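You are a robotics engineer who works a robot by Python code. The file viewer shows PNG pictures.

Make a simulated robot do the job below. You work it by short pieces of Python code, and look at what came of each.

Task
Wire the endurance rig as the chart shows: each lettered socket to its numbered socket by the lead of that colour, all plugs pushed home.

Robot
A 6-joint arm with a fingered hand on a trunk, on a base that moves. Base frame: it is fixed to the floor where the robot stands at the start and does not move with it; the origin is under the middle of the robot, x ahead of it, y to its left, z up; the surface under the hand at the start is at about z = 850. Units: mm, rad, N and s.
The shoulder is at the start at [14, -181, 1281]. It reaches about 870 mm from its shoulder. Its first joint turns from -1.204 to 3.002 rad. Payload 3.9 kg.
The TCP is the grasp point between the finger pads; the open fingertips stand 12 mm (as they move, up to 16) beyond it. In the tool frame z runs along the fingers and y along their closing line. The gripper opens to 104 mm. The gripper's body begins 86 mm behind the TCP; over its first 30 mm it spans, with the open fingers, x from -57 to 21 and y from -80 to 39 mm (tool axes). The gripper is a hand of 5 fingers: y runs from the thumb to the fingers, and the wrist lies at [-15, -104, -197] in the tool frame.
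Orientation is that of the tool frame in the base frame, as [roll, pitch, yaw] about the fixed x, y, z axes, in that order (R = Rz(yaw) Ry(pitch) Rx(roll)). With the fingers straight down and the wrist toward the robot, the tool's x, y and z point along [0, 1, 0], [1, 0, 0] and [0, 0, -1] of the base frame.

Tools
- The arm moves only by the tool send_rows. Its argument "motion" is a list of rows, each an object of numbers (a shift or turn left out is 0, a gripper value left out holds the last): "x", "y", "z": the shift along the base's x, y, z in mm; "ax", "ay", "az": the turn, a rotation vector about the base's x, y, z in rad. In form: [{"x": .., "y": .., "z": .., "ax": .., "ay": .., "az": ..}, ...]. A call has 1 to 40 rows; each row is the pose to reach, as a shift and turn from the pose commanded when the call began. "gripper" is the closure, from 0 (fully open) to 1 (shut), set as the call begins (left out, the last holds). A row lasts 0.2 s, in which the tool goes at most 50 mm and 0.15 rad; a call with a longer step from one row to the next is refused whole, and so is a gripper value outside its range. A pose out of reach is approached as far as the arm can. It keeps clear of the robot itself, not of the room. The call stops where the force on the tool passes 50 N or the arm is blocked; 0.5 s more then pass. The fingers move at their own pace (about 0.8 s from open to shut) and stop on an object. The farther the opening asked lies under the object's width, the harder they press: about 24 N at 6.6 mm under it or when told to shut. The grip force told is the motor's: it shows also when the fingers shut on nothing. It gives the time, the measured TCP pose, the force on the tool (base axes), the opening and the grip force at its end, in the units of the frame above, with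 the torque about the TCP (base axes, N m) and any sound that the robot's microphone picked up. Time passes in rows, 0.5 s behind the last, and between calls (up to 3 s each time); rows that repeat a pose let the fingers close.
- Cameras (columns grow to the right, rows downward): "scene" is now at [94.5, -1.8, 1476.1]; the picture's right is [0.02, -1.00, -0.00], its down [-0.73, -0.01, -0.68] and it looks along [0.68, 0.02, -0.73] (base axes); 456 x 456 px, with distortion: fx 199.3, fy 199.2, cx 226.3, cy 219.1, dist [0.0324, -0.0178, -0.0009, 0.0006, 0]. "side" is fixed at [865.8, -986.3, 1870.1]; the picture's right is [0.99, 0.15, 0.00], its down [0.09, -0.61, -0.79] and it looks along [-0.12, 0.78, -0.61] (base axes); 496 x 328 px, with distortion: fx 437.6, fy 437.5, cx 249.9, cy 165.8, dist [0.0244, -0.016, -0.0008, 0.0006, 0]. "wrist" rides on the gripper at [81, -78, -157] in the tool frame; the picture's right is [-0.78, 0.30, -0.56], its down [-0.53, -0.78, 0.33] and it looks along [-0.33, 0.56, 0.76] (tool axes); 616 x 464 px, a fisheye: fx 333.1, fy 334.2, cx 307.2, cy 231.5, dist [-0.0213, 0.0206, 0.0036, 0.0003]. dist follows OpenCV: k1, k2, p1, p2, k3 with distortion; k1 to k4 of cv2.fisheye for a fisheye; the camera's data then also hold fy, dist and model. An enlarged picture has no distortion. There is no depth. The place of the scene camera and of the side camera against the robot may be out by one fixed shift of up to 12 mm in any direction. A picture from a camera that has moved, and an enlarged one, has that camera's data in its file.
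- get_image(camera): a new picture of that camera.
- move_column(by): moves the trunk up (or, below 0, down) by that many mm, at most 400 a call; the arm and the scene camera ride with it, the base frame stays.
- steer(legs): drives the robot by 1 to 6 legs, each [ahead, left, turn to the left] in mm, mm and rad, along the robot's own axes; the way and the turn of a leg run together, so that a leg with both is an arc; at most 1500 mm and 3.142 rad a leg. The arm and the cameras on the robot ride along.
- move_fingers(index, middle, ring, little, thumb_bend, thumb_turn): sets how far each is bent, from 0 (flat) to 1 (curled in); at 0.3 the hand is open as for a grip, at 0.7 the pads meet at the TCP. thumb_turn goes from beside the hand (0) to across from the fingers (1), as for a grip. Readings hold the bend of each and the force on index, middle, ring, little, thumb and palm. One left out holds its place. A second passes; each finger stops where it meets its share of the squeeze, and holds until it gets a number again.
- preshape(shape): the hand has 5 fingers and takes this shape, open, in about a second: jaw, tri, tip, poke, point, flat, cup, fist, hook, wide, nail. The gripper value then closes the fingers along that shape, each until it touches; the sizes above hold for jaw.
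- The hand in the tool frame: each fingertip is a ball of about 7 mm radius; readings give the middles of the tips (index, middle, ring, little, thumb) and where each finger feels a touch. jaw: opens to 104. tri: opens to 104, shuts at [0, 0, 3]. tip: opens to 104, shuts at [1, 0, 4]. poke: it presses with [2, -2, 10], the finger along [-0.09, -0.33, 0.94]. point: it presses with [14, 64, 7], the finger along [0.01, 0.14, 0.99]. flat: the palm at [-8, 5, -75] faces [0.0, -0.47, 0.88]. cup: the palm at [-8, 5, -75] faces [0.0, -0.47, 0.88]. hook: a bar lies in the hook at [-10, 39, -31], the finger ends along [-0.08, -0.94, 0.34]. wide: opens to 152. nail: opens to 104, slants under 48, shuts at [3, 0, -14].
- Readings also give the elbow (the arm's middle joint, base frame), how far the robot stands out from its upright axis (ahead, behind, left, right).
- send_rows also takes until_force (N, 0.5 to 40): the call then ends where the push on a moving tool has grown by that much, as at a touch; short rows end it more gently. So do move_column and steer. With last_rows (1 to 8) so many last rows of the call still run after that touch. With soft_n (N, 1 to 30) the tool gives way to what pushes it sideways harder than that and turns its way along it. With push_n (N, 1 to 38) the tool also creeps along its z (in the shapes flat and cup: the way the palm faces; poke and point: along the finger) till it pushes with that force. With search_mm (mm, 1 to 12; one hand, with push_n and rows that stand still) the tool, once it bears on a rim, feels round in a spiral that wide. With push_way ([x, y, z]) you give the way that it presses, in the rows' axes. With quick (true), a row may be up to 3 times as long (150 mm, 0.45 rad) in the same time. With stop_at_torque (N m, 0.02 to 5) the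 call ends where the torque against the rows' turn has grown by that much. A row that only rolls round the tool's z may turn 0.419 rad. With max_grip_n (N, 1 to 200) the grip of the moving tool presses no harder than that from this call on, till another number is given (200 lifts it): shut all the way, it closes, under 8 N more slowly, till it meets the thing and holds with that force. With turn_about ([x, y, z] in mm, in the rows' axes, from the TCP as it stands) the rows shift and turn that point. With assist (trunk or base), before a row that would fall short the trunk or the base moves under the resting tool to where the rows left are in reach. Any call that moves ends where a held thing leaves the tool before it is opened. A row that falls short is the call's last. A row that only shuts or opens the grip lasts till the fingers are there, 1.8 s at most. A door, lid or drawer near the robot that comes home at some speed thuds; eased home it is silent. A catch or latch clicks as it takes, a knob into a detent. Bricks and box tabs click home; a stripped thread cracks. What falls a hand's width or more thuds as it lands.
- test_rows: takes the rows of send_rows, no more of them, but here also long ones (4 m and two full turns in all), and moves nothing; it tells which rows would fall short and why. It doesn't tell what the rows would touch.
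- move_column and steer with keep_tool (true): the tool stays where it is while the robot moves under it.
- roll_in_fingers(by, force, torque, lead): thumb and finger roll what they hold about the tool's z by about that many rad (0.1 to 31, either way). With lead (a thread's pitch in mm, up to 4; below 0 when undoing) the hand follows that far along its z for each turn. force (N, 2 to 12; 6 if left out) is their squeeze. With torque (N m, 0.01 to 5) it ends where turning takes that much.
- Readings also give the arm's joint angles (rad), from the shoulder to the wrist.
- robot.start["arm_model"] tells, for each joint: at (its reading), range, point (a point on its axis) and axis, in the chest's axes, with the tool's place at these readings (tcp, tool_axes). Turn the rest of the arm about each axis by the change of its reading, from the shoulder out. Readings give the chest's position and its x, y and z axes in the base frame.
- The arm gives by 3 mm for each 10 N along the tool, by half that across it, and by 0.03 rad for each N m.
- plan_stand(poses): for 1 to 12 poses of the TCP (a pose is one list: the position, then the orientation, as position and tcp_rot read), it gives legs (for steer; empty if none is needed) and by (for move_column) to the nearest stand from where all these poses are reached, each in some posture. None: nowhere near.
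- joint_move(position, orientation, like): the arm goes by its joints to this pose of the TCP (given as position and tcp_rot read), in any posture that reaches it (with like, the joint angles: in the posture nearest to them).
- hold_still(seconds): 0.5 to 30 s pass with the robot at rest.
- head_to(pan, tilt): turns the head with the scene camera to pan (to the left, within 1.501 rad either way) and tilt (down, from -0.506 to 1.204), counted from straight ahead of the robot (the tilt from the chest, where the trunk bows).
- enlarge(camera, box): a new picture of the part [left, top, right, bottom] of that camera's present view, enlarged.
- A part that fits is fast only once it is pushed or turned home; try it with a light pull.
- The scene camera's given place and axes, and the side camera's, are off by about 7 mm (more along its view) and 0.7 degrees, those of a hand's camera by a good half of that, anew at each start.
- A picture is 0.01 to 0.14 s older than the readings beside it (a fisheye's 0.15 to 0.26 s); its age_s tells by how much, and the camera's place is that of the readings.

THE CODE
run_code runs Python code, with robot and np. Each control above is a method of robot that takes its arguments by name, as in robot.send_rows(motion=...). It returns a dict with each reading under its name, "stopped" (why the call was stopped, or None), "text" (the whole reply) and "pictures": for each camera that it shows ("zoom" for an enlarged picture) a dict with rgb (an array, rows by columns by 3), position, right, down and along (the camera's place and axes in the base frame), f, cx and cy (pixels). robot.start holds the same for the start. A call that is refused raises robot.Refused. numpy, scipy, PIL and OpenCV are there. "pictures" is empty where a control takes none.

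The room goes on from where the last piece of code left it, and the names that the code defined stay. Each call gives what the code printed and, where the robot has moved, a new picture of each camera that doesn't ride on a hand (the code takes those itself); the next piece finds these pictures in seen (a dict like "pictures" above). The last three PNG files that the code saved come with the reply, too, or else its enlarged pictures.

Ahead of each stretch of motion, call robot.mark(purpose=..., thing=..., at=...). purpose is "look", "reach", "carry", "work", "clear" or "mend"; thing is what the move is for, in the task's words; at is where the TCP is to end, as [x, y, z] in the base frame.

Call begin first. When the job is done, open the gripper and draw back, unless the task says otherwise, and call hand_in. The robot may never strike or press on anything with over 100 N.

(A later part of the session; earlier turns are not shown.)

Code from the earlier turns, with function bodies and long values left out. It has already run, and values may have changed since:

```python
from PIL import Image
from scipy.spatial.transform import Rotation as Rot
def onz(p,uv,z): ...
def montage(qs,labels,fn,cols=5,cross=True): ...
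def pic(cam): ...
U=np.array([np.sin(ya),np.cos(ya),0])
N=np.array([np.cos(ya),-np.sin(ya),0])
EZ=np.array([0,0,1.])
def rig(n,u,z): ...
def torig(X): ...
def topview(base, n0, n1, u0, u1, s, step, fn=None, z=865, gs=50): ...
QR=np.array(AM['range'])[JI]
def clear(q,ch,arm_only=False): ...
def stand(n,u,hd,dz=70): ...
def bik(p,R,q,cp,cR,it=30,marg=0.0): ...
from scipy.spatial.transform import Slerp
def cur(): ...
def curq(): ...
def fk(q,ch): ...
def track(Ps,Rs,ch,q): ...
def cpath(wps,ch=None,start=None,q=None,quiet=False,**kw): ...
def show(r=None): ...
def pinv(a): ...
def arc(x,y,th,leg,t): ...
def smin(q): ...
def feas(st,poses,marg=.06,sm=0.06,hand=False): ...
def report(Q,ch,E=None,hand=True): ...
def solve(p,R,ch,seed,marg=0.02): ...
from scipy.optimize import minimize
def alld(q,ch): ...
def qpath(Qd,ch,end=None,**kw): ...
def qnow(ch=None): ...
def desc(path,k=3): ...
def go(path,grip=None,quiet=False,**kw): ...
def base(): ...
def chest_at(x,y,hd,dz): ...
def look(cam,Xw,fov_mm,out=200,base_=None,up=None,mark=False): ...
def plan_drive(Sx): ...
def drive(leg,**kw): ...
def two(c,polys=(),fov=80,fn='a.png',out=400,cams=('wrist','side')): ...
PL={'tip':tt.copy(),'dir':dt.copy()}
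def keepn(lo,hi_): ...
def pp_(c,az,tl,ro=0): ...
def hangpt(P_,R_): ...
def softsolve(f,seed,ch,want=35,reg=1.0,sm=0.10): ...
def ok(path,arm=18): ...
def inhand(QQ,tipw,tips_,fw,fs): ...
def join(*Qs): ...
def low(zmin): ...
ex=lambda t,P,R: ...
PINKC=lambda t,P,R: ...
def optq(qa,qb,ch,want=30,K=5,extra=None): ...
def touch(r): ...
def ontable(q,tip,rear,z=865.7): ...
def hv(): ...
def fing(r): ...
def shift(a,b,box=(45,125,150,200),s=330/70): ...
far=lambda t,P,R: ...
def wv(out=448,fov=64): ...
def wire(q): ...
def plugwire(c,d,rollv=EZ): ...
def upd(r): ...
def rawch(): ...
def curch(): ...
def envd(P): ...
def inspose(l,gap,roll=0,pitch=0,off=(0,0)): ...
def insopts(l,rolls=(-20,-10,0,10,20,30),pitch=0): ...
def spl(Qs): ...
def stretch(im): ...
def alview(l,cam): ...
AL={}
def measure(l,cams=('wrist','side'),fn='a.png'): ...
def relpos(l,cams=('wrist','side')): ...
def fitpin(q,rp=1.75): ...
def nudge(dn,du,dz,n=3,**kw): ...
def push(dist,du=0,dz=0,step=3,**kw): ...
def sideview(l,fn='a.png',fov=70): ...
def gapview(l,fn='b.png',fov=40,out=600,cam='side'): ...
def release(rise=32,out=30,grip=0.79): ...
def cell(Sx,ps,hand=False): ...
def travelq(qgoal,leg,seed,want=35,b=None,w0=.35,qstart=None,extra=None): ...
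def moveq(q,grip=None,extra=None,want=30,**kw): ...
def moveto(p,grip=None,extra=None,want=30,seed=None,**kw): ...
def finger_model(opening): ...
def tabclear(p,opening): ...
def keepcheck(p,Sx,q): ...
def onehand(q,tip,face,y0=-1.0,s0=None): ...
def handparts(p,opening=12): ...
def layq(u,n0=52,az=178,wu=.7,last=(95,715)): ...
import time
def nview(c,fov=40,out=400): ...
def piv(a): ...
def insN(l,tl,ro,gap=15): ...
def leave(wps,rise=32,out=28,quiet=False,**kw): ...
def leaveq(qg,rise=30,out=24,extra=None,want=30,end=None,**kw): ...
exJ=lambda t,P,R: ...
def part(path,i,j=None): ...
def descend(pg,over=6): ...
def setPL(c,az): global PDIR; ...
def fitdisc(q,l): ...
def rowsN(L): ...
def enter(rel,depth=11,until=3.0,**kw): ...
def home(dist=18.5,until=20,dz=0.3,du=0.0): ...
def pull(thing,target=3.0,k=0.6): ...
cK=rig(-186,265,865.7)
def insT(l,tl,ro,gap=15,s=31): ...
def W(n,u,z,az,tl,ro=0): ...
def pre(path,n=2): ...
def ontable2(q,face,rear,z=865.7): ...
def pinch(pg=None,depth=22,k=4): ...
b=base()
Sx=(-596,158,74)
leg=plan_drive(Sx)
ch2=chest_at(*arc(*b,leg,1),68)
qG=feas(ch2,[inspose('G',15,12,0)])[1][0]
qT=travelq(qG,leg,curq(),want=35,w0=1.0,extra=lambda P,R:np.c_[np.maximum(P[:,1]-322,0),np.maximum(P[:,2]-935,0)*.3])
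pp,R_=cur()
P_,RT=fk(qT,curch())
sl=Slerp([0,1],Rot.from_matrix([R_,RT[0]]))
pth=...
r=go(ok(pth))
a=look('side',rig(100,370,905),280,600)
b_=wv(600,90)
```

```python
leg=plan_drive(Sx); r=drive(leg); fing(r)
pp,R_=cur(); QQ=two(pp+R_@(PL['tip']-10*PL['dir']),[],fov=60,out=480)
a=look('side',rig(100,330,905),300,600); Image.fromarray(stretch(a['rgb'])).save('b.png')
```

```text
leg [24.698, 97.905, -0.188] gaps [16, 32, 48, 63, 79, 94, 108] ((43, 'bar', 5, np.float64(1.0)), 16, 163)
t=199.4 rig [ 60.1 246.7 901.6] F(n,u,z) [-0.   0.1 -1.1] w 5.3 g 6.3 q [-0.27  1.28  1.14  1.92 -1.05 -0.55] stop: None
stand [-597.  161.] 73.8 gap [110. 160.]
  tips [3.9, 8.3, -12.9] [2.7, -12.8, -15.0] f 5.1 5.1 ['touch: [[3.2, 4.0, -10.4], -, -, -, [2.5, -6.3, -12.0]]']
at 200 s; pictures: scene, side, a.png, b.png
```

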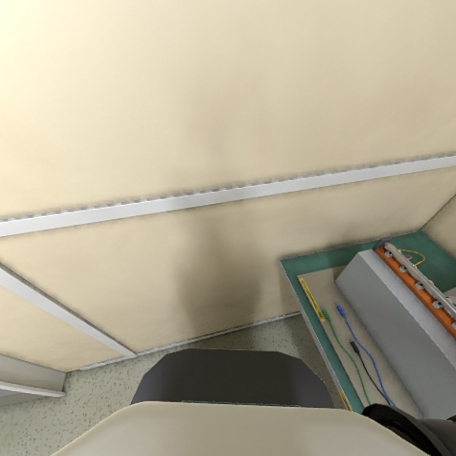

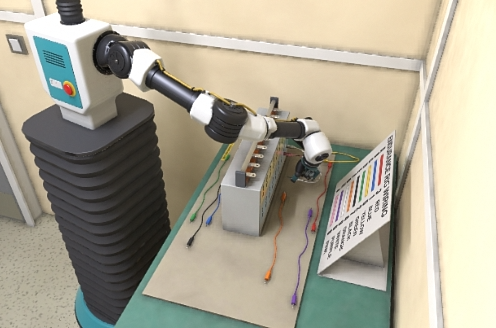

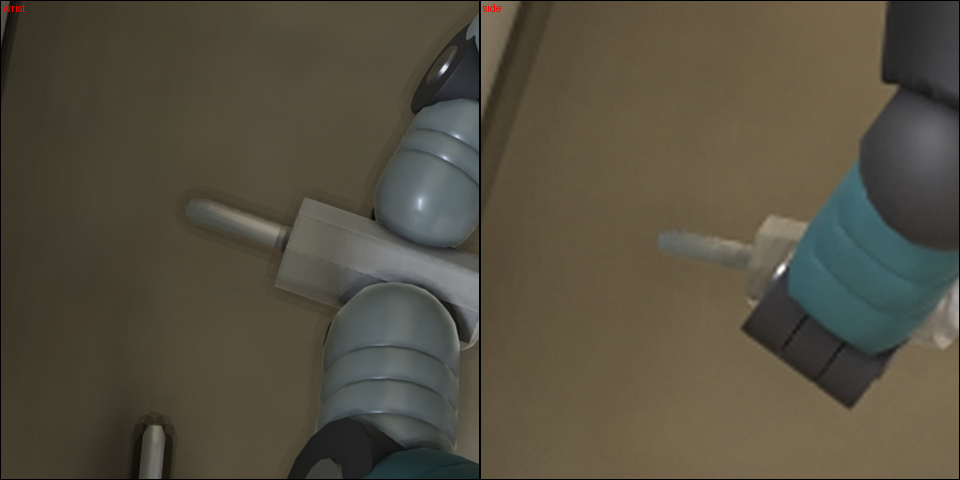

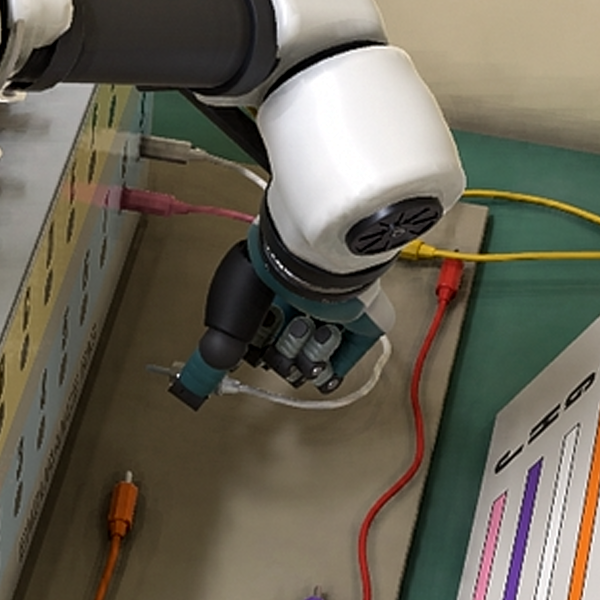

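```python
tt,dt=inhand(QQ,(186,207),(178,239),(290,240),(284,260))
t1,d1=onehand(QQ[0],(186,207),(290,240))
PL['tip']=(tt+t1)/2; PL['dir']=(dt+d1)/np.linalg.norm(dt+d1); PDIR=PL['dir']
insopts('G',(5,10,15,20))
pa=inspose('G',16,14,0); print(handparts(inspose('G',-14,14,0)))
qa=feas(curch(),[pa])[1][0]
pth=qpath(optq(qnow(),qa,curch(),extra=keepn(42,90)),curch(),end=pa,v=28,acc=6,v0=6,v1=4); desc(pth,1)
```

```text
tip [25.23 -0.42  2.34] [0.5, 0.5] face [12.7   0.27 -3.97] [0.4, 0.4] len 14.0 dir [ 0.89 -0.05  0.45] tilt 26.7 axis at pinch [  0.45   0.94 -10.12] from face 13.7
tip [25.62 -1.45 -0.3 ] dir [ 0.87 -0.03  0.49]
roll 5 arm [89. 67.] hand [45. 16.] smin [0.13 0.07] marg [0.77 0.44]
roll 10 arm [78. 70.] hand [45. 16.] smin [0.14 0.09] marg [0.68 0.66]
roll 15 arm [66. 72.] hand [45. 16.] smin [0.15 0.11] marg [0.58 0.79]
roll 20 arm [55. 74.] hand [45. 16.] smin [0.16 0.14] marg [0.46 0.65]
[([2.0, -36.0, -15.0], np.float64(2.8)), ([2.0, -36.0, -15.0], np.float64(3.3)), ([2.0, -36.0, -15.0], np.float64(4.8)), ([2.0, -30.0, -15.0], np.float64(4.9))]
rows 9 arm 56 bar@0 | hand 40 bar@0 | marg 0.59 j4@8 | smin 0.14@4 | dq 0.08 | err 0.000 | q [ 0.09  1.23  1.17  1.8  -1.41 -0.47]
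   0 [ 60. 247. 902.] pin az 169 el -6
   1 [ 60. 252. 908.] pin az 169 el -6
   2 [ 60. 261. 919.] pin az 170 el -5
   3 [ 60. 273. 934.] pin az 171 el -4
   4 [ 59. 288. 954.] pin az 173 el -3
   5 [ 60. 302. 973.] pin az 174 el -2
   6 [ 53. 312. 985.] pin az 175 el -1
   7 [ 45. 319. 991.] pin az 177 el -0
   8 [ 40. 322. 994.] pin az 178 el 1
at 200 s; pictures: none, as the robot has not moved
```

```python
r=go(ok(pth)); fing(r)
def meas(l,**kw):
    rel=measure(l,**kw); Image.open('a.png').resize((1300,325),Image.BICUBIC).save('a.png'); return rel
rel=meas('G')
```

```text
t=202.2 rig [ 39.1 322.4 992. ] F(n,u,z) [-0.1  0.2  0.2] w 5.3 g 5.5 q [ 0.07  1.24  1.18  1.82 -1.4  -0.47] stop: None
  tips [3.9, 8.3, -12.9] [2.7, -12.8, -15.0] f 5.1 5.0 ['touch: [[2.4, 3.9, -11.0], -, -, -, [2.3, -7.3, -12.0]]']
wrist disc [124.7 123.6] 27 tip [282.9 133.5] base [422.6 138.5] 4.6
side disc [119.  131.1] 23 tip [270.6 116.9] base [409.4 125.8] 4.2
tip rel socket (n,u,z) [16.12 -1.58  2.79] res [-0.18 -0.01  0.18  0.02] model says [15.34  0.46 -1.52] pin yaw 1.3 pitch 3.6
at 202 s; pictures: scene, side, a.png
```

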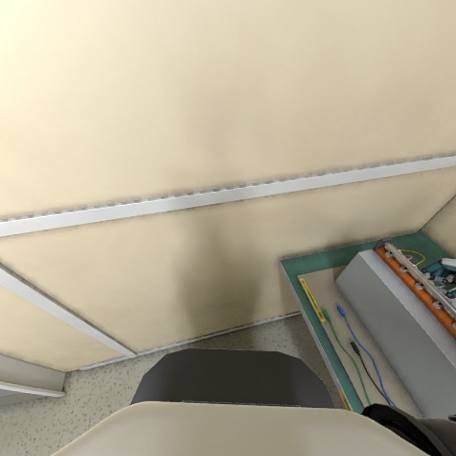

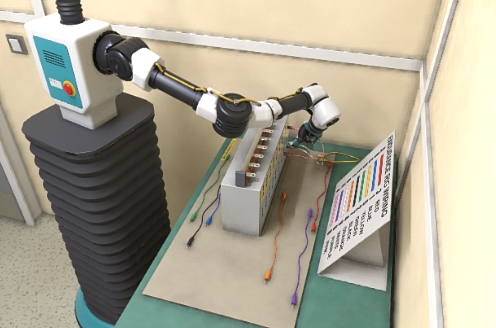

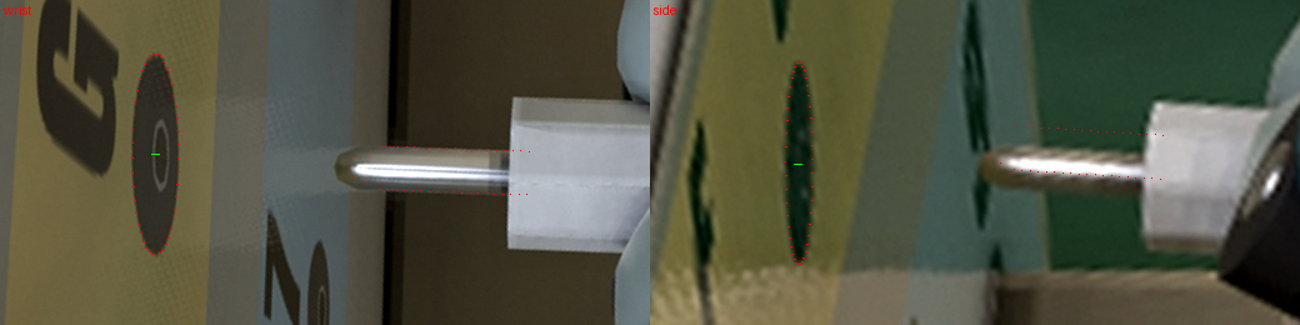

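```python
def manual(l,wt=None,wf=None,st=None,sf=None,wc=None,sc_=None):
    for cam,off,vals in (('wrist',0,(wt,wf,wc)),('side',650,(st,sf,sc_))):
        for k,v in zip('tfc',vals):
            if v is not None: AL[cam][k]=(np.array(v,float)-[off,0])/1.25
    return relpos(l)
rel=manual('G',(333,168),(509,173),(979,166),(1152,175))
```

```text
tip rel socket (n,u,z) [14.66 -1.22  0.63] res [ 0.03 -0.01 -0.02  0.  ] model says [15.34  0.46 -1.52] pin yaw 1.0 pitch 2.9
at 202 s; pictures: none, as the robot has not moved
```

```python
def enter(reld,depth=11,until=3.0,gain=0.8,**kw):
    (n_,du,dz),d=reld; T=n_+depth; k=int(np.ceil(T/4.5)); pp,R_=cur(); tip=pp+R_@PL['tip']
    rv=np.cross(d,-N)*gain; P_=[pp]; Rs=[R_]
    if np.linalg.norm(rv)>0.12: rv*=0.12/np.linalg.norm(rv)
    for i in range(1,k+1):
        s=T*i/k; f=min(1,s/max(n_-6,3)); Rn=Rot.from_rotvec(rv*f).as_matrix()@R_
        P_.append(tip-N*s-U*du*f-EZ*dz*f-Rn@PL['tip']); Rs.append(Rn)
    Q,E=track(P_,Rs,curch(),curq()); report(Q,curch(),E); pth=ok((np.array(P_),np.array(Rs),Q),arm=12)
    r=go(pth,until_force=until,**kw); fing(r); pp,R_=cur()
    dd=torig(pp+R_@PL['tip'])-torig(tip); print('tip moved',dd.round(1),'pin in by %.1f'%(-dd[0]-n_)); return -dd[0]-n_
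robot.mark(purpose='work',thing='white plug into socket G',at=(cur()[0]-N*29).tolist())
din=enter(rel); sideview('G');
```

```text
rows 7 arm 68 bar@0 | hand 18 rig@6 | marg 0.66 j4@1 | smin 0.10@6 | dq 0.06 | err 0.000 | q [-0.21  1.42  1.37  2.04 -1.14 -0.44]
t=204.1 rig [ 20.1 324.3 993. ] F(n,u,z) [-2.2  0.7 -0.3] w 5.2 g 6.1 q [-0.15  1.38  1.35  1.97 -1.19 -0.43] stop: stopped in row 6: the force on the tool changed by as much as was asked; the commanded pose now lies on the row's line, as far along as the tool got
  tips [4.2, 7.8, -12.0] [2.7, -12.8, -15.0] f 5.1 5.3 ['touch: [[3.8, 4.2, -11.0], -, -, -, [3.0, -7.6, -10.8]]']
tip moved [-19.5   1.6  -0. ] pin in by 4.9
at 204 s; pictures: scene, side, a.png
```

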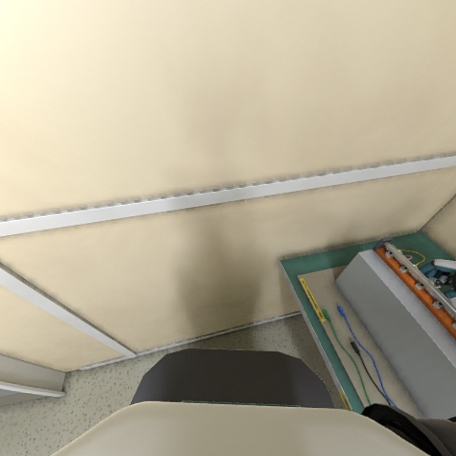

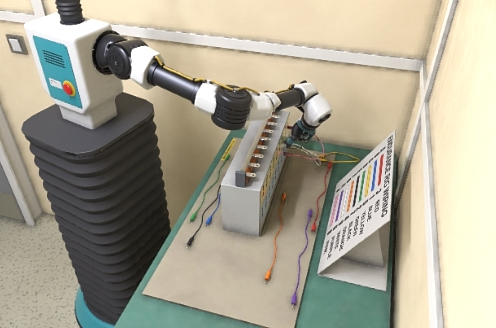

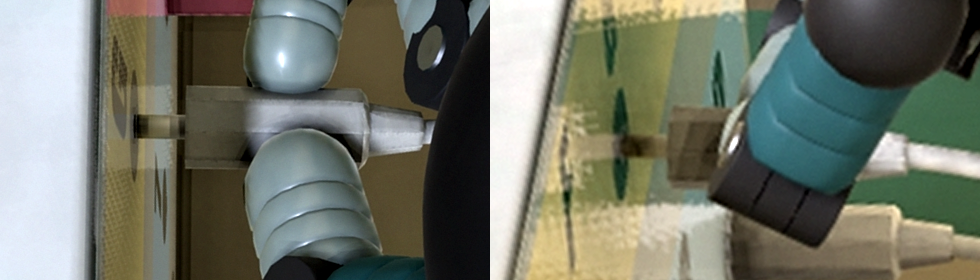

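```python
def home(dist=20,until=20,dz=0.3,du=0.0):
    pp,R_=cur(); P_=[pp-N*dist*i/7 for i in range(8)]; Q,E=track(P_,[R_]*8,curch(),curq()); report(Q,curch(),E)
    assert smin(Q).min()>0.03 and np.max(E)<0.5
    rows=[{},{}]+rowsN([(-dist*f,du*f,dz*f) for f in (.14,.29,.43,.57,.72,.86,1,1)])
    r=upd(robot.send_rows(motion=rows,max_grip_n=200,until_force=until)); show(r); fing(r); return r
def gaps(l,fn='a.png'):
    a=gapview(l,None,36,500,'wrist'); d=gapview(l,None,36,500,'side'); Image.fromarray(np.hstack([a,d])).save(fn)
r=home(20.5,du=-0.5); gaps('G')
```

```text
rows 8 arm 62 rig@7 | hand 4 rig@7 | marg 0.66 j3@7 | smin 0.05@7 | dq 0.05 | err 0.000 | q [-0.39  1.56  1.44  2.21 -0.99 -0.48]
t=206.3 rig [  9.  324.4 993. ] F(n,u,z) [16.4 -0.8  0.4] w 3.6 g 24.4 q [-0.39  1.56  1.43  2.2  -0.99 -0.48] stop: None
  tips [4.1, 7.9, -12.1] [-0.4, -12.4, -15.0] f 24.7 24.9 ['touch: [[1.4, 4.1, -9.3], -, -, -, [2.6, -6.6, -10.2]]', 'heard: snap']
at 206 s; pictures: scene, side, a.png
```

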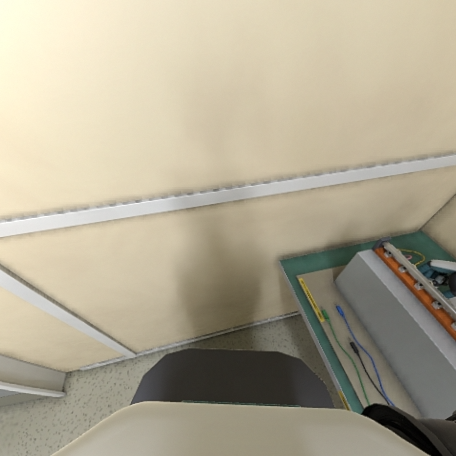

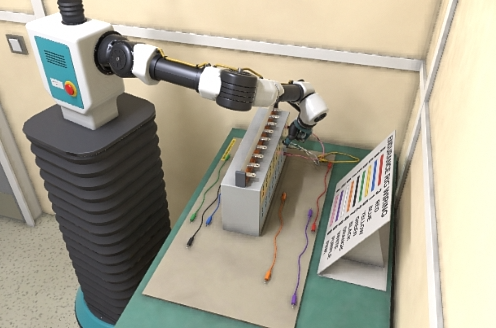

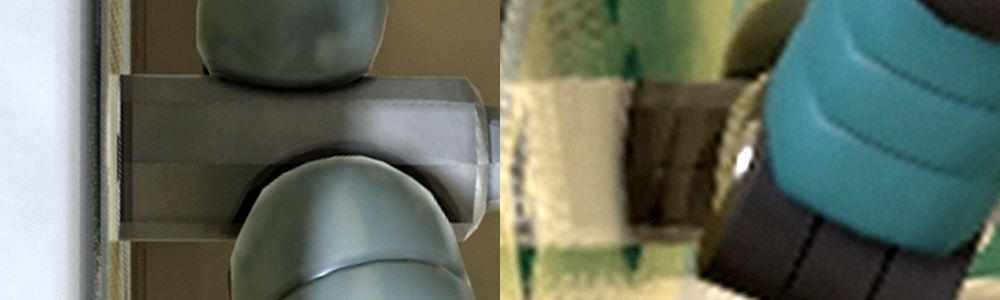

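```python
r=pull('white plug in G',3,0.7); gaps('G')
s=pic('scene'); topview(s,-250,-110,180,420,4,None,'b.png',865.7,20);
ch=curch()
for tl in (26,30,34):
  for ro in (-5,0,5):
    p=pp_(cK+2.5*EZ-5*U,90,tl,ro); c,q=feas(ch,[p,(p[0]+EZ*60,p[1])],sm=0.0)
    print(tl,ro,c.round(0),smin(q).round(2),q[0].round(2),handparts(p,21)[:2])
```

```text
t=207.4 rig [ 10.9 323.7 993. ] F(n,u,z) [-3.8  1.6 -1.1] w 2.5 g 24.1 q [-0.24  1.44  1.39  2.05 -1.12 -0.44] stop: None
  tips [4.1, 7.9, -12.1] [2.2, -12.3, -15.3] f 22.9 23.4 ['touch: [[5.1, 4.2, -8.3], -, -, -, [4.3, -7.9, -10.1]]']
26 -5 [46. 44.] [0.3  0.25] [-0.83  0.27  2.03 -0.73 -0.85  2.08] [([4.0, 45.0, -40.0], np.float64(14.2)), ([4.0, 41.0, -33.0], np.float64(17.3))]
26 0 [54. 55.] [0.31 0.21] [-0.84  0.33  2.08 -0.58 -0.88  2.04] [([4.0, 45.0, -40.0], np.float64(12.0)), ([4.0, 41.0, -33.0], np.float64(15.7))]
26 5 [64. 69.] [0.31 0.16] [-0.85  0.4   2.12 -0.44 -0.91  2.04] [([4.0, 45.0, -40.0], np.float64(10.1)), ([4.0, 41.0, -33.0], np.float64(14.3))]
30 -5 [55. 53.] [0.27 0.24] [-0.86  0.3   2.   -0.8  -0.78  2.22] [([4.0, 45.0, -40.0], np.float64(14.2)), ([4.0, 41.0, -33.0], np.float64(17.3))]
30 0 [61. 62.] [0.28 0.2 ] [-0.87  0.35  2.05 -0.65 -0.8   2.18] [([4.0, 45.0, -40.0], np.float64(12.0)), ([4.0, 41.0, -33.0], np.float64(15.7))]
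30 5 [70. 76.] [0.28 0.16] [-0.89  0.42  2.08 -0.5  -0.82  2.16] [([4.0, 45.0, -40.0], np.float64(10.2)), ([4.0, 41.0, -33.0], np.float64(14.4))]
34 -5 [57. 62.] [0.24 0.23] [-0.88  0.33  1.96 -0.9  -0.71  2.39] [([4.0, 45.0, -40.0], np.float64(14.1)), ([4.0, 41.0, -33.0], np.float64(17.2))]
34 0 [63. 71.] [0.24 0.2 ] [-0.9   0.38  2.01 -0.74 -0.72  2.33] [([4.0, 45.0, -40.0], np.float64(12.0)), ([4.0, 41.0, -33.0], np.float64(15.7))]
34 5 [68. 77.] [0.25 0.16] [-0.91  0.43  2.04 -0.59 -0.73  2.3 ] [([4.0, 45.0, -40.0], np.float64(10.2)), ([4.0, 41.0, -33.0], np.float64(14.4))]
at 207 s; pictures: scene, side, a.png, b.png
```

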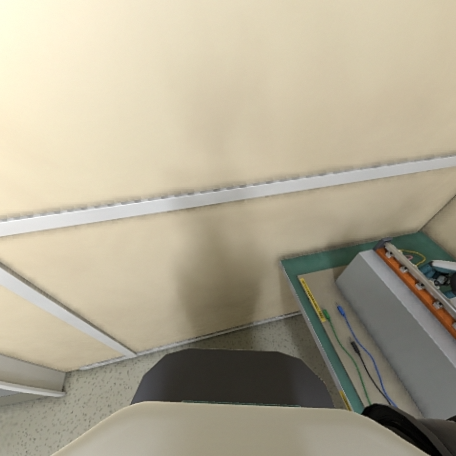

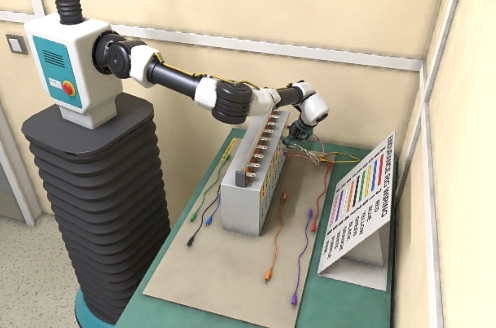

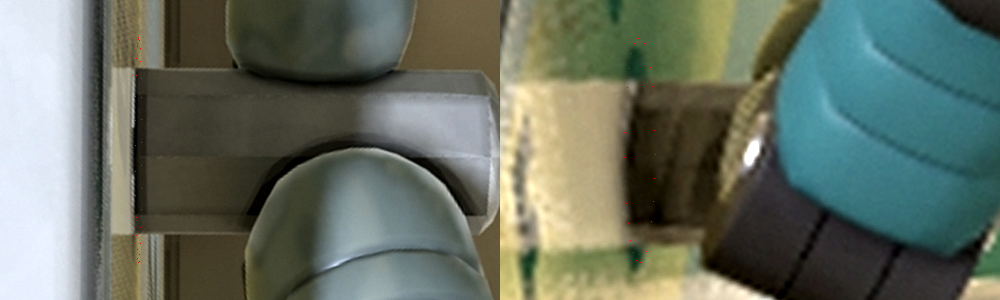

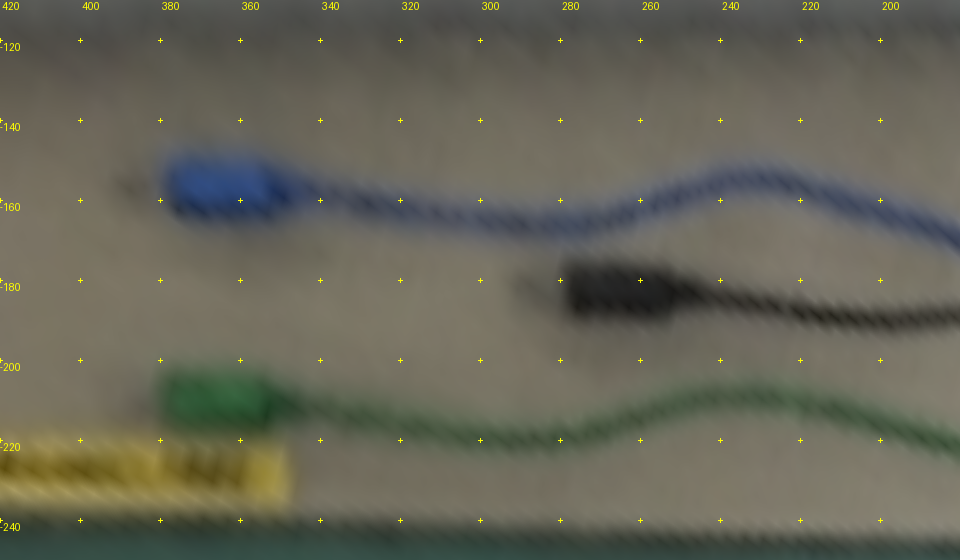

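```python
cK=rig(-185,265,865.7)
pg=pp_(cK+2.5*EZ-5*U,90,30,0); hov=(pg[0]+EZ*60-N*14,pg[1]); qh=feas(curch(),[hov])[1][0]
hov2=(pg[0]+EZ*190-N*30,pg[1]); qh2=solve(*hov2,curch(),qh); print(qh,qh2)
pth=leaveq(qh,end=hov,want=35); desc(pth,2); print(smin(pth[2]).round(2))
Q=pth[2]; print([min(handparts((p,R),21)[0][1],99) for p,R in zip(pth[0],pth[1])])
```

```text
[-0.95  0.4   2.28 -0.59 -0.95  2.11] None
rows 75 arm -48 table@49 | hand -65 table@48 | marg 0.00 j4@25 | smin 0.03@18 | dq 0.16 | err 0.135 | q [-0.95  0.4   2.28 -0.59 -0.95  2.11]
   0 [ 11. 324. 993.] pin az 179 el -2
   2 [ 11. 324. 993.] pin az 179 el -2
   4 [  26.  329. 1016.] pin az 178 el -2
   6 [ 37. 323. 995.] pin az 168 el 5
   8 [ 51. 315. 975.] pin az 155 el 11
   10 [ 95. 319. 986.] pin az 141 el 14
   12 [ 149.  336. 1047.] pin az 136 el 13
   14 [ 189.  341. 1121.] pin az 134 el 10
   16 [ 220.  329. 1198.] pin az 132 el 7
   18 [ 240.  296. 1272.] pin az 129 el 4
   20 [ 246.  248. 1335.] pin az 125 el 1
   22 [ 231.  215. 1379.] pin az 123 el -3
   24 [ 195.  245. 1413.] pin az 126 el -13
   26 [ 162.  321. 1407.] pin az 133 el -23
   28 [ 133.  390. 1370.] pin az 141 el -29
   30 [ 104.  445. 1314.] pin az 149 el -33
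   32 [  73.  485. 1247.] pin az 156 el -34
   34 [  39.  510. 1175.] pin az 163 el -34
   36 [   2.  521. 1100.] pin az 168 el -33
   38 [ -38.  519. 1027.] pin az 172 el -31
   40 [-81. 504. 956.] pin az 174 el -28
   42 [-127.  478.  891.] pin az 175 el -24
   44 [-174.  442.  832.] pin az 175 el -21
   46 [-223.  396.  782.] pin az 173 el -17
   48 [-273.  341.  741.] pin az 170 el -14
   50 [-322.  280.  713.] pin az 165 el -11
   52 [-369.  212.  699.] pin az 157 el -9
   54 [-409.  139.  706.] pin az 146 el -9
   56 [-426.   91.  741.] pin az 132 el -9
   58 [-413.  103.  793.] pin az 118 el -5
   60 [-392.  165.  845.] pin az 111 el 4
   62 [-375.  236.  887.] pin az 109 el 12
   64 [-355.  308.  925.] pin az 109 el 19
   66 [-326.  379.  957.] pin az 111 el 22
   68 [-272.  434.  958.] pin az 109 el 16
   70 [-231.  403.  917.] pin az 99 el 7
   72 [-204.  340.  897.] pin az 91 el 3
   74 [-196.  287.  905.] pin az 89 el 3
   76 [-199.  265.  915.] pin az 90 el 3
[0.1  0.1  0.1  0.1  0.11 0.12 0.13 0.13 0.13 0.13 0.12 0.1  0.09 0.08 0.07 0.06 0.05 0.04 0.04 0.03 0.03 0.03 0.04 0.06 0.1  0.13 0.15 0.18 0.2  0.22 0.23
 0.25 0.27 0.28 0.29 0.31 0.32 0.34 0.35 0.36 0.38 0.39 0.41 0.42 0.44 0.45 0.47 0.48 0.49 0.5  0.49 0.48 0.47 0.45 0.44 0.42 0.4  0.38 0.36 0.33 0.3  0.27
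 0.25 0.23 0.22 0.21 0.21 0.22 0.25 0.26 0.27 0.27 0.27 0.26 0.24 0.23 0.22]
[np.float64(3.3), np.float64(3.3), np.float64(3.3), np.float64(8.3), np.float64(17.9), np.float64(24.6), np.float64(25.3), np.float64(27.6), np.float64(34.1), np.float64(47.0), np.float64(70.7), np.float64(97.0), 99, 99, 99, 99, 99, 99, 99, 99, 99, 99, 99, 99, 99, 99, 99, 99, 99, 99, 99, 99, 99, 99, 99, np.float64(76.1), np.float64(45.9), np.float64(31.9), np.float64(28.8), np.float64(23.3), np.float64(14.8), np.float64(3.6), np.float64(5.3), np.float64(-9.5), np.float64(-14.0), np.float64(-0.2), np.float64(21.6), np.float64(41.4), np.float64(61.3), np.float64(81.2), 99, 99, 99, 99, 99, 99, 99, 99, 99, 99, 99, 99, 99, 99, 99, 99, 99, np.float64(91.8), np.float64(69.2), np.float64(56.6), np.float64(44.3), np.float64(30.9), np.float64(22.0), np.float64(18.1), np.float64(19.2), np.float64(22.4), np.float64(25.0)]
at 207 s; pictures: none, as the robot has not moved
```

```python
print(robot.start['arm_model'])
def follow(pts,q,ch,reg=25.,want=35,wp=(1,1,1),extra=None,show_=True,sm=0.10):
    Q=[]
    for p in pts:
        def f(P_,R_):
            o=(torig(P_)-np.array(p))*np.array(wp); d=R_@PDIR; el=np.degrees(np.arcsin(d[:,2]))
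            o=np.c_[o,np.maximum(-15-el,0),np.maximum(el-45,0)*.5,np.maximum(R_[:,2,2]+.2,0)*100]
            return o if extra is None else np.c_[o,extra(P_,R_)]
        q=softsolve(f,q,ch,want=want,reg=reg,sm=sm); Q.append(q)
        if show_: dq(q,ch)
    return np.array(Q)
def dq(q,ch):
    P_,R_=fk(q,ch); d=R_[0]@PDIR; z=np.array([N,U,EZ])@R_[0][:,2]
    print(torig(P_[0]).round(0),'az %4.0f el %3.0f'%(np.degrees(np.arctan2(d@U,d@N)),np.degrees(np.arcsin(d[2]))),'z',z.round(1),q.round(2),clear(q,ch),smin(q).round(2))
ch=curch()
Qf=follow([(-195,285,960),(-195,320,1020),(-190,360,1090),(-185,390,1160),(-180,410,1230),(-170,420,1300),(-150,420,1370),(-110,410,1430),(-50,390,1450),(10,350,1450),(60,310,1430),(80,290,1350),(80,280,1270),(80,280,1200)],qh,ch)
```

```text
{'at': [1.17688, 0.22201, 0.0, 1.49889, 0.21241, -2.01533, -0.01902], 'range': [[-1.15192, 2.96706], [-0.40143, 2.56563], [0.0, 0.0], [0.03491, 2.51327], [-2.86234, 2.86234], [-2.00713, 2.00713], [-3.00197, 3.00197]], 'point': [[37.6, -108.3, 1.3], [37.6, -178.0, 1.5], [127.1, -199.9, -35.4], [347.3, -251.1, -94.0], [416.6, -259.0, -20.3], [507.5, -323.5, 163.7], [541.4, -323.7, 120.4]], 'axis': [[0.0, -1.0, 0.0026], [-0.3821, -0.0024, -0.9241], [0.0, 0.0, 0.0], [-0.2035, -0.9752, 0.0866], [0.4458, -0.0135, 0.895], [-0.0151, -0.9999, -0.0075], [0.6163, -0.0034, -0.7875]], 'slides': [False, False, False, False, False, False, False], 'tcp': [615.6, -309.3, -31.7], 'tool_axes': [[0.0002, 1.0, -0.0041], [0.9998, -0.0001, 0.0183], [0.0183, -0.0041, -0.9998]]}
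[-198.  285.  960.] az  104 el  -1 z [ 0.1  0.5 -0.9] [-0.98  0.43  2.33 -0.78 -0.91  2.  ] (33, 'rig', 5) [0.17]
[-196.  320. 1020.] az  103 el   6 z [ 0.2  0.6 -0.8] [-0.91  0.41  2.41 -0.85 -0.93  2.01] (34, 'rig', 5) [0.14]
[-189.  361. 1089.] az  109 el  10 z [ 0.3  0.7 -0.6] [-0.81  0.45  2.42 -1.07 -0.89  2.05] (66, 'rig', 5) [0.14]
[-185.  390. 1159.] az  113 el  13 z [ 0.4  0.8 -0.4] [-0.68  0.48  2.42 -1.23 -0.9   2.07] (105, 'bar', 5) [0.15]
[-180.  410. 1230.] az  115 el  18 z [ 0.5  0.9 -0.2] [-0.53  0.53  2.41 -1.32 -0.93  2.08] (104, 'rig', 2) [0.16]
[-169.  422. 1297.] az  114 el  13 z [ 0.6  0.8 -0.1] [-0.37  0.65  2.42 -1.31 -0.99  1.91] (60, 'rig', 2) [0.14]
[-146.  424. 1366.] az  109 el  12 z [ 0.7  0.7 -0. ] [-0.16  0.73  2.42 -1.19 -1.07  1.66] (38, 'rig', 2) [0.11]
[-105.  413. 1427.] az  101 el  16 z [ 0.8  0.7 -0. ] [ 0.12  0.76  2.42 -0.97 -1.23  1.43] (34, 'rig', 2) [0.1]
[ -50.  390. 1449.] az   88 el  15 z [ 0.9  0.5 -0.2] [ 0.31  0.85  2.36 -0.8  -1.48  1.29] (32, 'bar', 2) [0.1]
[  10.  350. 1450.] az   69 el  11 z [ 1.   0.2 -0.2] [ 0.35  0.98  2.19 -0.82 -1.66  1.26] (33, 'bar', 2) [0.11]
[  60.  310. 1430.] az   52 el   6 z [ 0.9 -0.1 -0.3] [ 0.36  1.04  2.01 -0.83 -1.8   1.24] (40, 'bar', 2) [0.14]
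[  80.  291. 1350.] az   42 el  -8 z [ 0.9 -0.3 -0.4] [ 0.21  1.03  1.91 -0.83 -1.91  1.19] (34, 'bar', 2) [0.16]
[  81.  282. 1271.] az   41 el -18 z [ 0.8 -0.4 -0.4] [-0.07  1.05  1.91 -0.81 -1.91  1.26] (32, 'bar', 2) [0.15]
[  79.  282. 1201.] az   50 el -20 z [ 0.8 -0.3 -0.5] [-0.3   1.1   1.97 -0.64 -1.91  1.55] (30, 'bar', 3) [0.1]
at 207 s; pictures: none, as the robot has not moved
```

```python
def allsol(p,ch,n=300,marg=0.05):
    rg=np.random.default_rng(0); S=rg.uniform(QR[:,0],QR[:,1],(n,6)); cp=np.tile(ch[0],(n,1)); cR=np.tile(ch[1],(n,1,1))
    q,e=bik(np.tile(p[0],(n,1)),np.tile(p[1],(n,1,1)),S,cp,cR,60,marg); q=q[e<2e-3]; out=[]
    for x in q:
        if all(np.abs(x-y).max()>.05 for y in out): out.append(x)
    return out
for Sx in [None,(-640,120,80),(-700,120,80),(-700,0,80),(-640,250,80),(-760,100,70),(-700,200,45),(-760,260,20)]:
    c=curch() if Sx is None else stand(*Sx,68); print(Sx)
    for x in allsol(pg,c): print('    ',x.round(2),clear(x,c,True),smin(x).round(2))
```

```text
None
     [-0.87  0.36  2.05 -0.65 -0.8   2.18] (68, 'table', 4) [0.28]
(-640, 120, 80)
     [-0.86  0.54  1.98 -0.56 -0.87  2.38] (68, 'table', 4) [0.3]
(-700, 120, 80)
     [-0.9   0.8   1.88 -0.48 -0.81  2.6 ] (68, 'table', 4) [0.25]
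(-700, 0, 80)
     [-0.41  0.51  1.77 -0.31 -0.94  2.02] (68, 'table', 4) [0.39]
(-640, 250, 80)
(-760, 100, 70)
     [-0.47  0.67  1.72 -0.18 -0.74  1.98] (68, 'table', 4) [0.33]
(-700, 200, 45)
     [-0.27  0.28  1.84 -0.01 -0.79  1.15] (68, 'table', 4) [0.41]
(-760, 260, 20)
     [ 0.21  0.3   1.29 -2.51  0.76 -2.85] (68, 'table', 4) [-0.28]
     [ 0.19  0.03  1.48  0.25 -0.89  0.46] (68, 'table', 4) [0.42]
at 207 s; pictures: none, as the robot has not moved
```

```python
FL=np.array(robot.start['arm_model']['tool_axes'])@np.array(robot.start['arm_model']['axis'][6]); print(FL)
def fdown(w=30): return lambda P_,R_:((R_@FL)[:,2]+1)[:,None]*w
qG0=qnow()
print('from G'); Qa=follow([(30,328,1030),(25,335,1080),(0,350,1130),(-50,360,1150),(-110,360,1140),(-165,350,1100),(-190,330,1040),(-198,300,980)],qG0,ch,reg=20,extra=fdown(60))
print('from K'); Qb=follow([(-198,290,970),(-195,330,1040),(-175,360,1100),(-120,380,1150),(-50,370,1160),(0,350,1130)],qh,ch,reg=20,extra=fdown(100))
```

```text
[-0.   0.6  0.8]
from G
[  41.  328. 1029.] az  145 el  11 z [-0.7  0.  -0.7] [-0.1   1.41  1.21  2.04 -1.25  0.15] (62, 'rig', 5) [0.1]
[  26.  335. 1080.] az  155 el   6 z [-0.7 -0.2 -0.7] [ 0.09  1.39  1.31  1.86 -1.49  0.21] (79, 'rig', 5) [0.1]
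[   0.  350. 1130.] az  167 el   1 z [-0.6 -0.3 -0.8] [ 0.22  1.39  1.48  1.76 -1.64  0.23] (85, 'bar', 5) [0.1]
[ -50.  360. 1150.] az  178 el  -3 z [-0.4 -0.4 -0.8] [ 0.25  1.39  1.69  1.76 -1.7   0.25] (70, 'bar', 5) [0.1]
[-110.  360. 1140.] az -171 el  -4 z [-0.3 -0.5 -0.8] [ 0.22  1.36  1.9   1.76 -1.72  0.28] (44, 'bar', 5) [0.11]
[-165.  350. 1101.] az -156 el  -6 z [-0.2 -0.6 -0.8] [ 0.12  1.28  2.11  1.67 -1.71  0.2 ] (34, 'bar', 5) [0.12]
[-192.  330. 1041.] az -139 el  -9 z [ 0.  -0.6 -0.8] [-0.04  1.18  2.23  1.49 -1.68 -0.04] (34, 'rig', 5) [0.12]
[-199.  300.  981.] az -129 el -13 z [ 0.2 -0.5 -0.8] [-0.26  1.09  2.31  1.23 -1.63 -0.2 ] (33, 'rig', 5) [0.11]
from K
[-198.  292.  960.] az   61 el  17 z [ 0.   0.8 -0.7] [-0.89  0.38  2.43 -0.41 -1.14  2.58] (41, 'rig', 5) [0.18]
[-192.  336. 1020.] az   58 el  32 z [ 0.1  0.9 -0.4] [-0.84  0.36  2.45 -0.55 -1.    2.73] (38, 'rig', 5) [0.15]
[-170.  366. 1082.] az   42 el  44 z [ 0.3  0.9 -0.2] [-0.69  0.28  2.46 -0.69 -1.02  2.9 ] (40, 'rig', 5) [0.17]
[-108.  387. 1139.] az    2 el  26 z [ 0.6  0.7 -0.3] [ 0.    0.23  2.43 -0.51 -1.92  2.9 ] (56, 'bar', 5) [0.22]
[ -60.  378. 1155.] az   10 el  34 z [ 0.7  0.7 -0.3] [-0.03  0.49  2.36 -0.44 -1.92  2.9 ] (30, 'bar', 5) [0.18]
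[   7.  368. 1123.] az   52 el  13 z [ 0.5  0.5 -0.8] [-0.12  0.91  2.2  -0.09 -1.93  2.39] (29, 'bar', 5) [0.1]
at 207 s; pictures: none, as the robot has not moved
```

```python
def optpath(Q0,ch,want=30,K=9,extra=None,T=41,it=250,wq=.3,sm=0.5):
    """smooth an initial joint path (ends fixed)"""
    s=np.r_[0,np.cumsum(np.linalg.norm(np.diff(Q0,axis=0),axis=1)+1e-9)]; t=np.linspace(0,1,T); Qi=np.stack([np.interp(t*s[-1],s,Q0[:,i]) for i in range(6)],1)
    qa,qb=Q0[0],Q0[-1]; B=np.stack([np.sin(np.pi*(k+1)*t)/(k+1) for k in range(K)],1); base_=qa+(qb-qa)*t[:,None]
    v0=np.linalg.lstsq(B,Qi-base_,rcond=None)[0].ravel()
    d0=alld(np.array([qa,qb]),ch); ends=d0[0]; wa=np.minimum(want,np.minimum(ends[0][None]+t[:,None]*200,ends[1][None]+(1-t[:,None])*200))
    dmin=np.minimum(sm,np.minimum(d0[3][0]+t,d0[3][1]+(1-t)))
    m0=np.minimum(base_-QR[:,0],QR[:,1]-base_); mm=np.minimum(.10,np.minimum(m0[0]+t[:,None],m0[-1]+1-t[:,None]))
    def cost(V):
        Q=base_[None]+np.einsum('tk,nkj->ntj',B,V.reshape(len(V),K,6)); n=len(V)
        d,P,R,det=alld(Q.reshape(-1,6),ch); d=d.reshape(n,T,-1);P=P.reshape(n,T,3);R=R.reshape(n,T,3,3)
        c=(np.maximum(wa-d,0)**2).sum((1,2))/60
        c+=(T-1)*((np.diff(Q,axis=1)**2).sum((1,2))*wq+(np.diff(P,axis=1)**2).sum((1,2))/250**2+(np.diff(R,axis=1)**2).sum((1,2,3))*.2)
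        m=np.minimum(Q-QR[:,0],QR[:,1]-Q); c+=(np.maximum(mm-m,0)**2).sum((1,2))*1000
        c+=(np.maximum(dmin-det.reshape(n,-1),0)**2).sum(1)*20
        if extra: c+=extra(t,torig(P),R)
        return c
    def f(v):
        c=cost(np.vstack([v,v+1e-5*np.eye(len(v))])); return c[0],(c[1:]-c[0])/1e-5
    so=minimize(f,v0,jac=True,method='L-BFGS-B',options=dict(maxiter=it,maxcor=40)); print('cost %.1f'%so.fun,so.nit)
    t2=np.linspace(0,1,160); B2=np.stack([np.sin(np.pi*(k+1)*t2)/(k+1) for k in range(K)],1)
    return qa+(qb-qa)*t2[:,None]+B2@so.x.reshape(K,6)
def relq(rise=30,out=24):
    pp,R_=cur(); up=-R_[:,2]; up=up-N*(up@N); up/=np.linalg.norm(up)
    return cpath([(pp+up*13+N*6,R_),(pp+up*rise+N*out,R_)],quiet=True,v=2,v0=2,v1=2)[2]
t0=time.time(); Qr=relq()
v1=Qa[2].copy(); v2=Qa[4].copy(); v2[5]=0.8; v3=(v2+qh)/2
Qo=optpath(np.array([Qr[-1],v1,v2,qh]),ch,want=35); print(time.time()-t0)
for q in Qo[::10]: dq(q,ch)
```

```text
cost 15.6 183
29.07279133796692
[  35.  331. 1022.] az -179 el  -2 z [-0.4 -0.2 -0.9] [ 0.    1.34  1.29  1.89 -1.33 -0.41] (43, 'rig', 5) [0.12]
[  41.  361. 1067.] az  177 el  -5 z [-0.4 -0.2 -0.9] [ 0.08  1.38  1.36  1.83 -1.33 -0.25] (75, 'rig', 5) [0.11]
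[  20.  391. 1107.] az  176 el  -6 z [-0.4 -0.2 -0.9] [ 0.16  1.38  1.48  1.77 -1.35 -0.08] (86, 'bar', 5) [0.1]
[ -18.  421. 1130.] az  175 el  -6 z [-0.4 -0.1 -0.9] [ 0.21  1.36  1.64  1.7  -1.36  0.1 ] (76, 'bar', 5) [0.11]
[ -59.  448. 1133.] az  174 el  -8 z [-0.4 -0.1 -0.9] [ 0.22  1.31  1.79  1.59 -1.33  0.26] (66, 'bar', 5) [0.12]
[-101.  469. 1125.] az  173 el  -8 z [-0.4 -0.1 -0.9] [ 0.19  1.23  1.94  1.45 -1.3   0.41] (52, 'bar', 5) [0.13]
[-141.  483. 1107.] az  170 el  -8 z [-0.4 -0.  -0.9] [ 0.14  1.14  2.06  1.3  -1.28  0.55] (43, 'bar', 5) [0.15]
[-178.  489. 1082.] az  166 el  -6 z [-0.4  0.  -0.9] [ 0.06  1.03  2.16  1.12 -1.25  0.68] (33, 'bar', 2) [0.16]
[-212.  486. 1056.] az  161 el  -4 z [-0.4  0.1 -0.9] [-0.04  0.89  2.25  0.92 -1.24  0.79] (34, 'rig', 2) [0.18]
[-236.  477. 1033.] az  154 el  -1 z [-0.4  0.2 -0.9] [-0.14  0.75  2.32  0.71 -1.26  0.9 ] (34, 'rig', 5) [0.19]
[-243.  461. 1007.] az  145 el   1 z [-0.4  0.2 -0.9] [-0.25  0.63  2.35  0.5  -1.24  1.02] (38, 'rig', 5) [0.2]
[-238.  435.  977.] az  134 el   1 z [-0.4  0.3 -0.9] [-0.38  0.55  2.35  0.3  -1.18  1.16] (36, 'rig', 5) [0.21]
[-230.  405.  953.] az  124 el   1 z [-0.3  0.4 -0.9] [-0.5   0.49  2.35  0.12 -1.13  1.31] (35, 'rig', 5) [0.22]
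[-226.  374.  935.] az  114 el   2 z [-0.3  0.4 -0.9] [-0.6   0.4   2.34 -0.06 -1.08  1.46] (39, 'rig', 5) [0.23]
[-222.  339.  919.] az  105 el   2 z [-0.2  0.5 -0.9] [-0.72  0.34  2.31 -0.25 -1.    1.64] (43, 'rig', 5) [0.25]
[-213.  298.  911.] az   98 el   2 z [-0.1  0.5 -0.9] [-0.85  0.34  2.29 -0.43 -0.95  1.87] (43, 'rig', 5) [0.24]
at 207 s; pictures: none, as the robot has not moved
```

```python
Qc=follow([(60,330,1100),(70,330,1200),(70,330,1300),(60,340,1380),(30,360,1440),(-20,380,1450),(-70,400,1450),(-120,420,1420),(-160,440,1360),(-185,450,1280),(-195,450,1200),(-200,440,1120),(-205,420,1040)],Qr[-1],ch,reg=20)
```

```text
[  60.  331. 1099.] az -178 el  -3 z [-0.4 -0.2 -0.9] [ 0.2   1.38  1.21  1.88 -1.52 -0.41] (111, 'bar', 5) [0.1]
[  69.  331. 1199.] az -172 el  -5 z [-0.4 -0.1 -0.9] [ 0.55  1.37  1.16  1.8  -1.79 -0.45] (131, 'bar', 2) [0.1]
[  70.  332. 1299.] az -169 el -12 z [-0.3  0.  -1. ] [ 0.86  1.37  1.16  1.78 -1.91 -0.48] (156, 'bar', 2) [0.1]
[  60.  340. 1380.] az -172 el -15 z [-0.3  0.2 -0.9] [ 1.06  1.39  1.18  1.84 -1.88 -0.44] (175, 'bar', 2) [0.1]
[  30.  360. 1440.] az -171 el -15 z [-0.3  0.4 -0.9] [ 1.18  1.36  1.22  1.94 -1.83 -0.38] (182, 'bar', 2) [0.12]
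[ -20.  380. 1450.] az -162 el -15 z [-0.4  0.3 -0.9] [ 1.2   1.29  1.29  2.04 -1.86 -0.34] (177, 'bar', 2) [0.16]
[ -70.  400. 1450.] az -152 el -15 z [-0.4  0.3 -0.9] [ 1.2   1.21  1.37  2.13 -1.88 -0.3 ] (154, 'wall', 5) [0.21]
[-120.  420. 1420.] az -140 el -14 z [-0.5  0.1 -0.9] [ 1.13  1.13  1.46  2.21 -1.91 -0.29] (124, 'wall', 5) [0.25]
[-160.  440. 1360.] az -132 el  -8 z [-0.5 -0.  -0.9] [ 0.98  1.04  1.53  2.25 -1.91 -0.29] (93, 'wall', 5) [0.29]
[-185.  450. 1280.] az -128 el   1 z [-0.6 -0.2 -0.8] [ 0.79  0.97  1.56  2.23 -1.91 -0.3 ] (73, 'bar', 2) [0.31]
[-195.  450. 1200.] az -129 el  11 z [-0.6 -0.3 -0.7] [ 0.62  0.9   1.53  2.17 -1.91 -0.31] (47, 'bar', 2) [0.33]
[-200.  440. 1120.] az -132 el  19 z [-0.7 -0.4 -0.7] [ 0.48  0.85  1.48  2.08 -1.91 -0.34] (35, 'bar', 5) [0.33]
[-206.  420. 1041.] az -125 el  -3 z [-0.2 -0.4 -0.9] [ 0.31  0.79  1.82  1.64 -1.91 -0.52] (32, 'bar', 5) [0.31]
at 207 s; pictures: none, as the robot has not moved
```

```python
pth=pre(qpath(join(Qr,Qo),ch,end=hov,v0=5,v1=5)); ok(pth); print(min(handparts((p,R),21)[0][1] for p,R in zip(pth[0][5:],pth[1][5:])),len(pth[0]))
robot.mark(purpose='clear',thing='white plug in socket G',at=pth[0][5].tolist())
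robot.mark(purpose='reach',thing='black lead',at=pg[0].tolist())
r=go(pth,grip=0.80); fing(r)
QQ=two(cK,plugwire(cK,pinv(90)),fov=110,out=550,cams=('wrist','scene')); gaps('G','b.png')
```

```text
rows 26 arm 33 bar@11 | hand 15 rig@0 | marg 0.16 j2@16 | smin 0.10@0 | dq 0.16 | err 0.000 | q [-0.95  0.4   2.28 -0.59 -0.95  2.11]
25.0 28
t=215.3 rig [-196.   263.6  915. ] F(n,u,z) [ 0.1 -0.9  0.7] w 20.8 g 0.0 q [-0.96  0.42  2.27 -0.59 -0.95  2.14] stop: None
  tips [2.2, 18.2, -13.4] [3.2, -19.1, -15.4] f 0.0 0.0 []
at 215 s; pictures: scene, side, a.png, b.png
```

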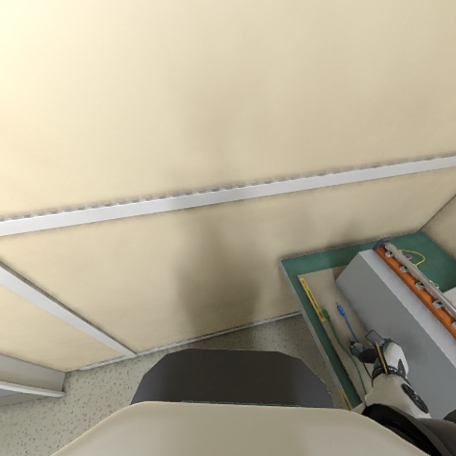

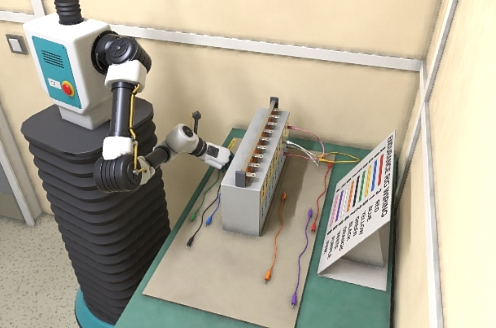

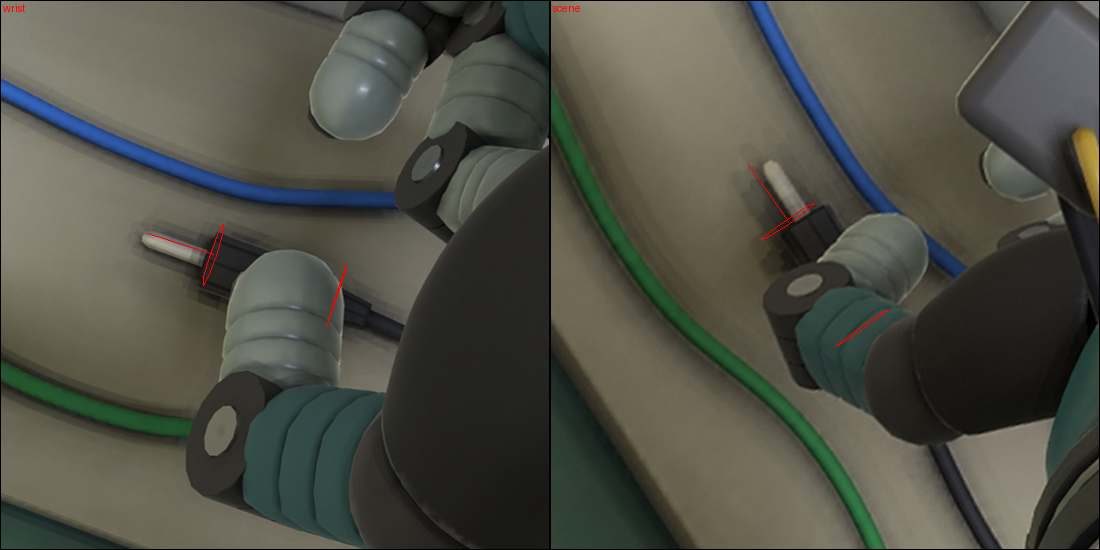

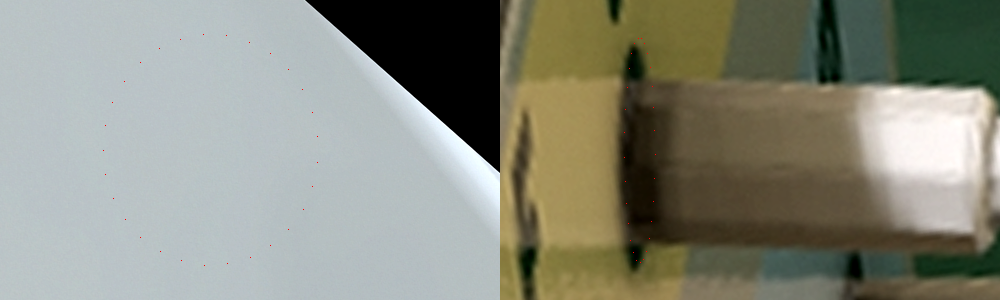

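```python
cK,azK=ontable(QQ[0],(141,238),(368,317))
for uv in [(200,177),(250,190),(300,197),(350,199),(392,199),(100,415),(180,427)]: print(uv,torig(onz(QQ[0],uv,861.4)).round(1))
w=pic('wrist'); topview(w,-250,-100,200,420,4,None,'b.png',860,20);
```

```text
len 48.1 centre [-186.9  265.9  865.7] az 88.9
(200, 177) [-167.4  286.8  861.4]
(250, 190) [-166.7  276.   861.4]
(300, 197) [-164.7  265.6  861.4]
(350, 199) [-161.5  255.5  861.4]
(392, 199) [-158.5  247.1  861.4]
(100, 415) [-222.2  288.2  861.4]
(180, 427) [-219.5  272.9  861.4]
at 215 s; pictures: b.png
```

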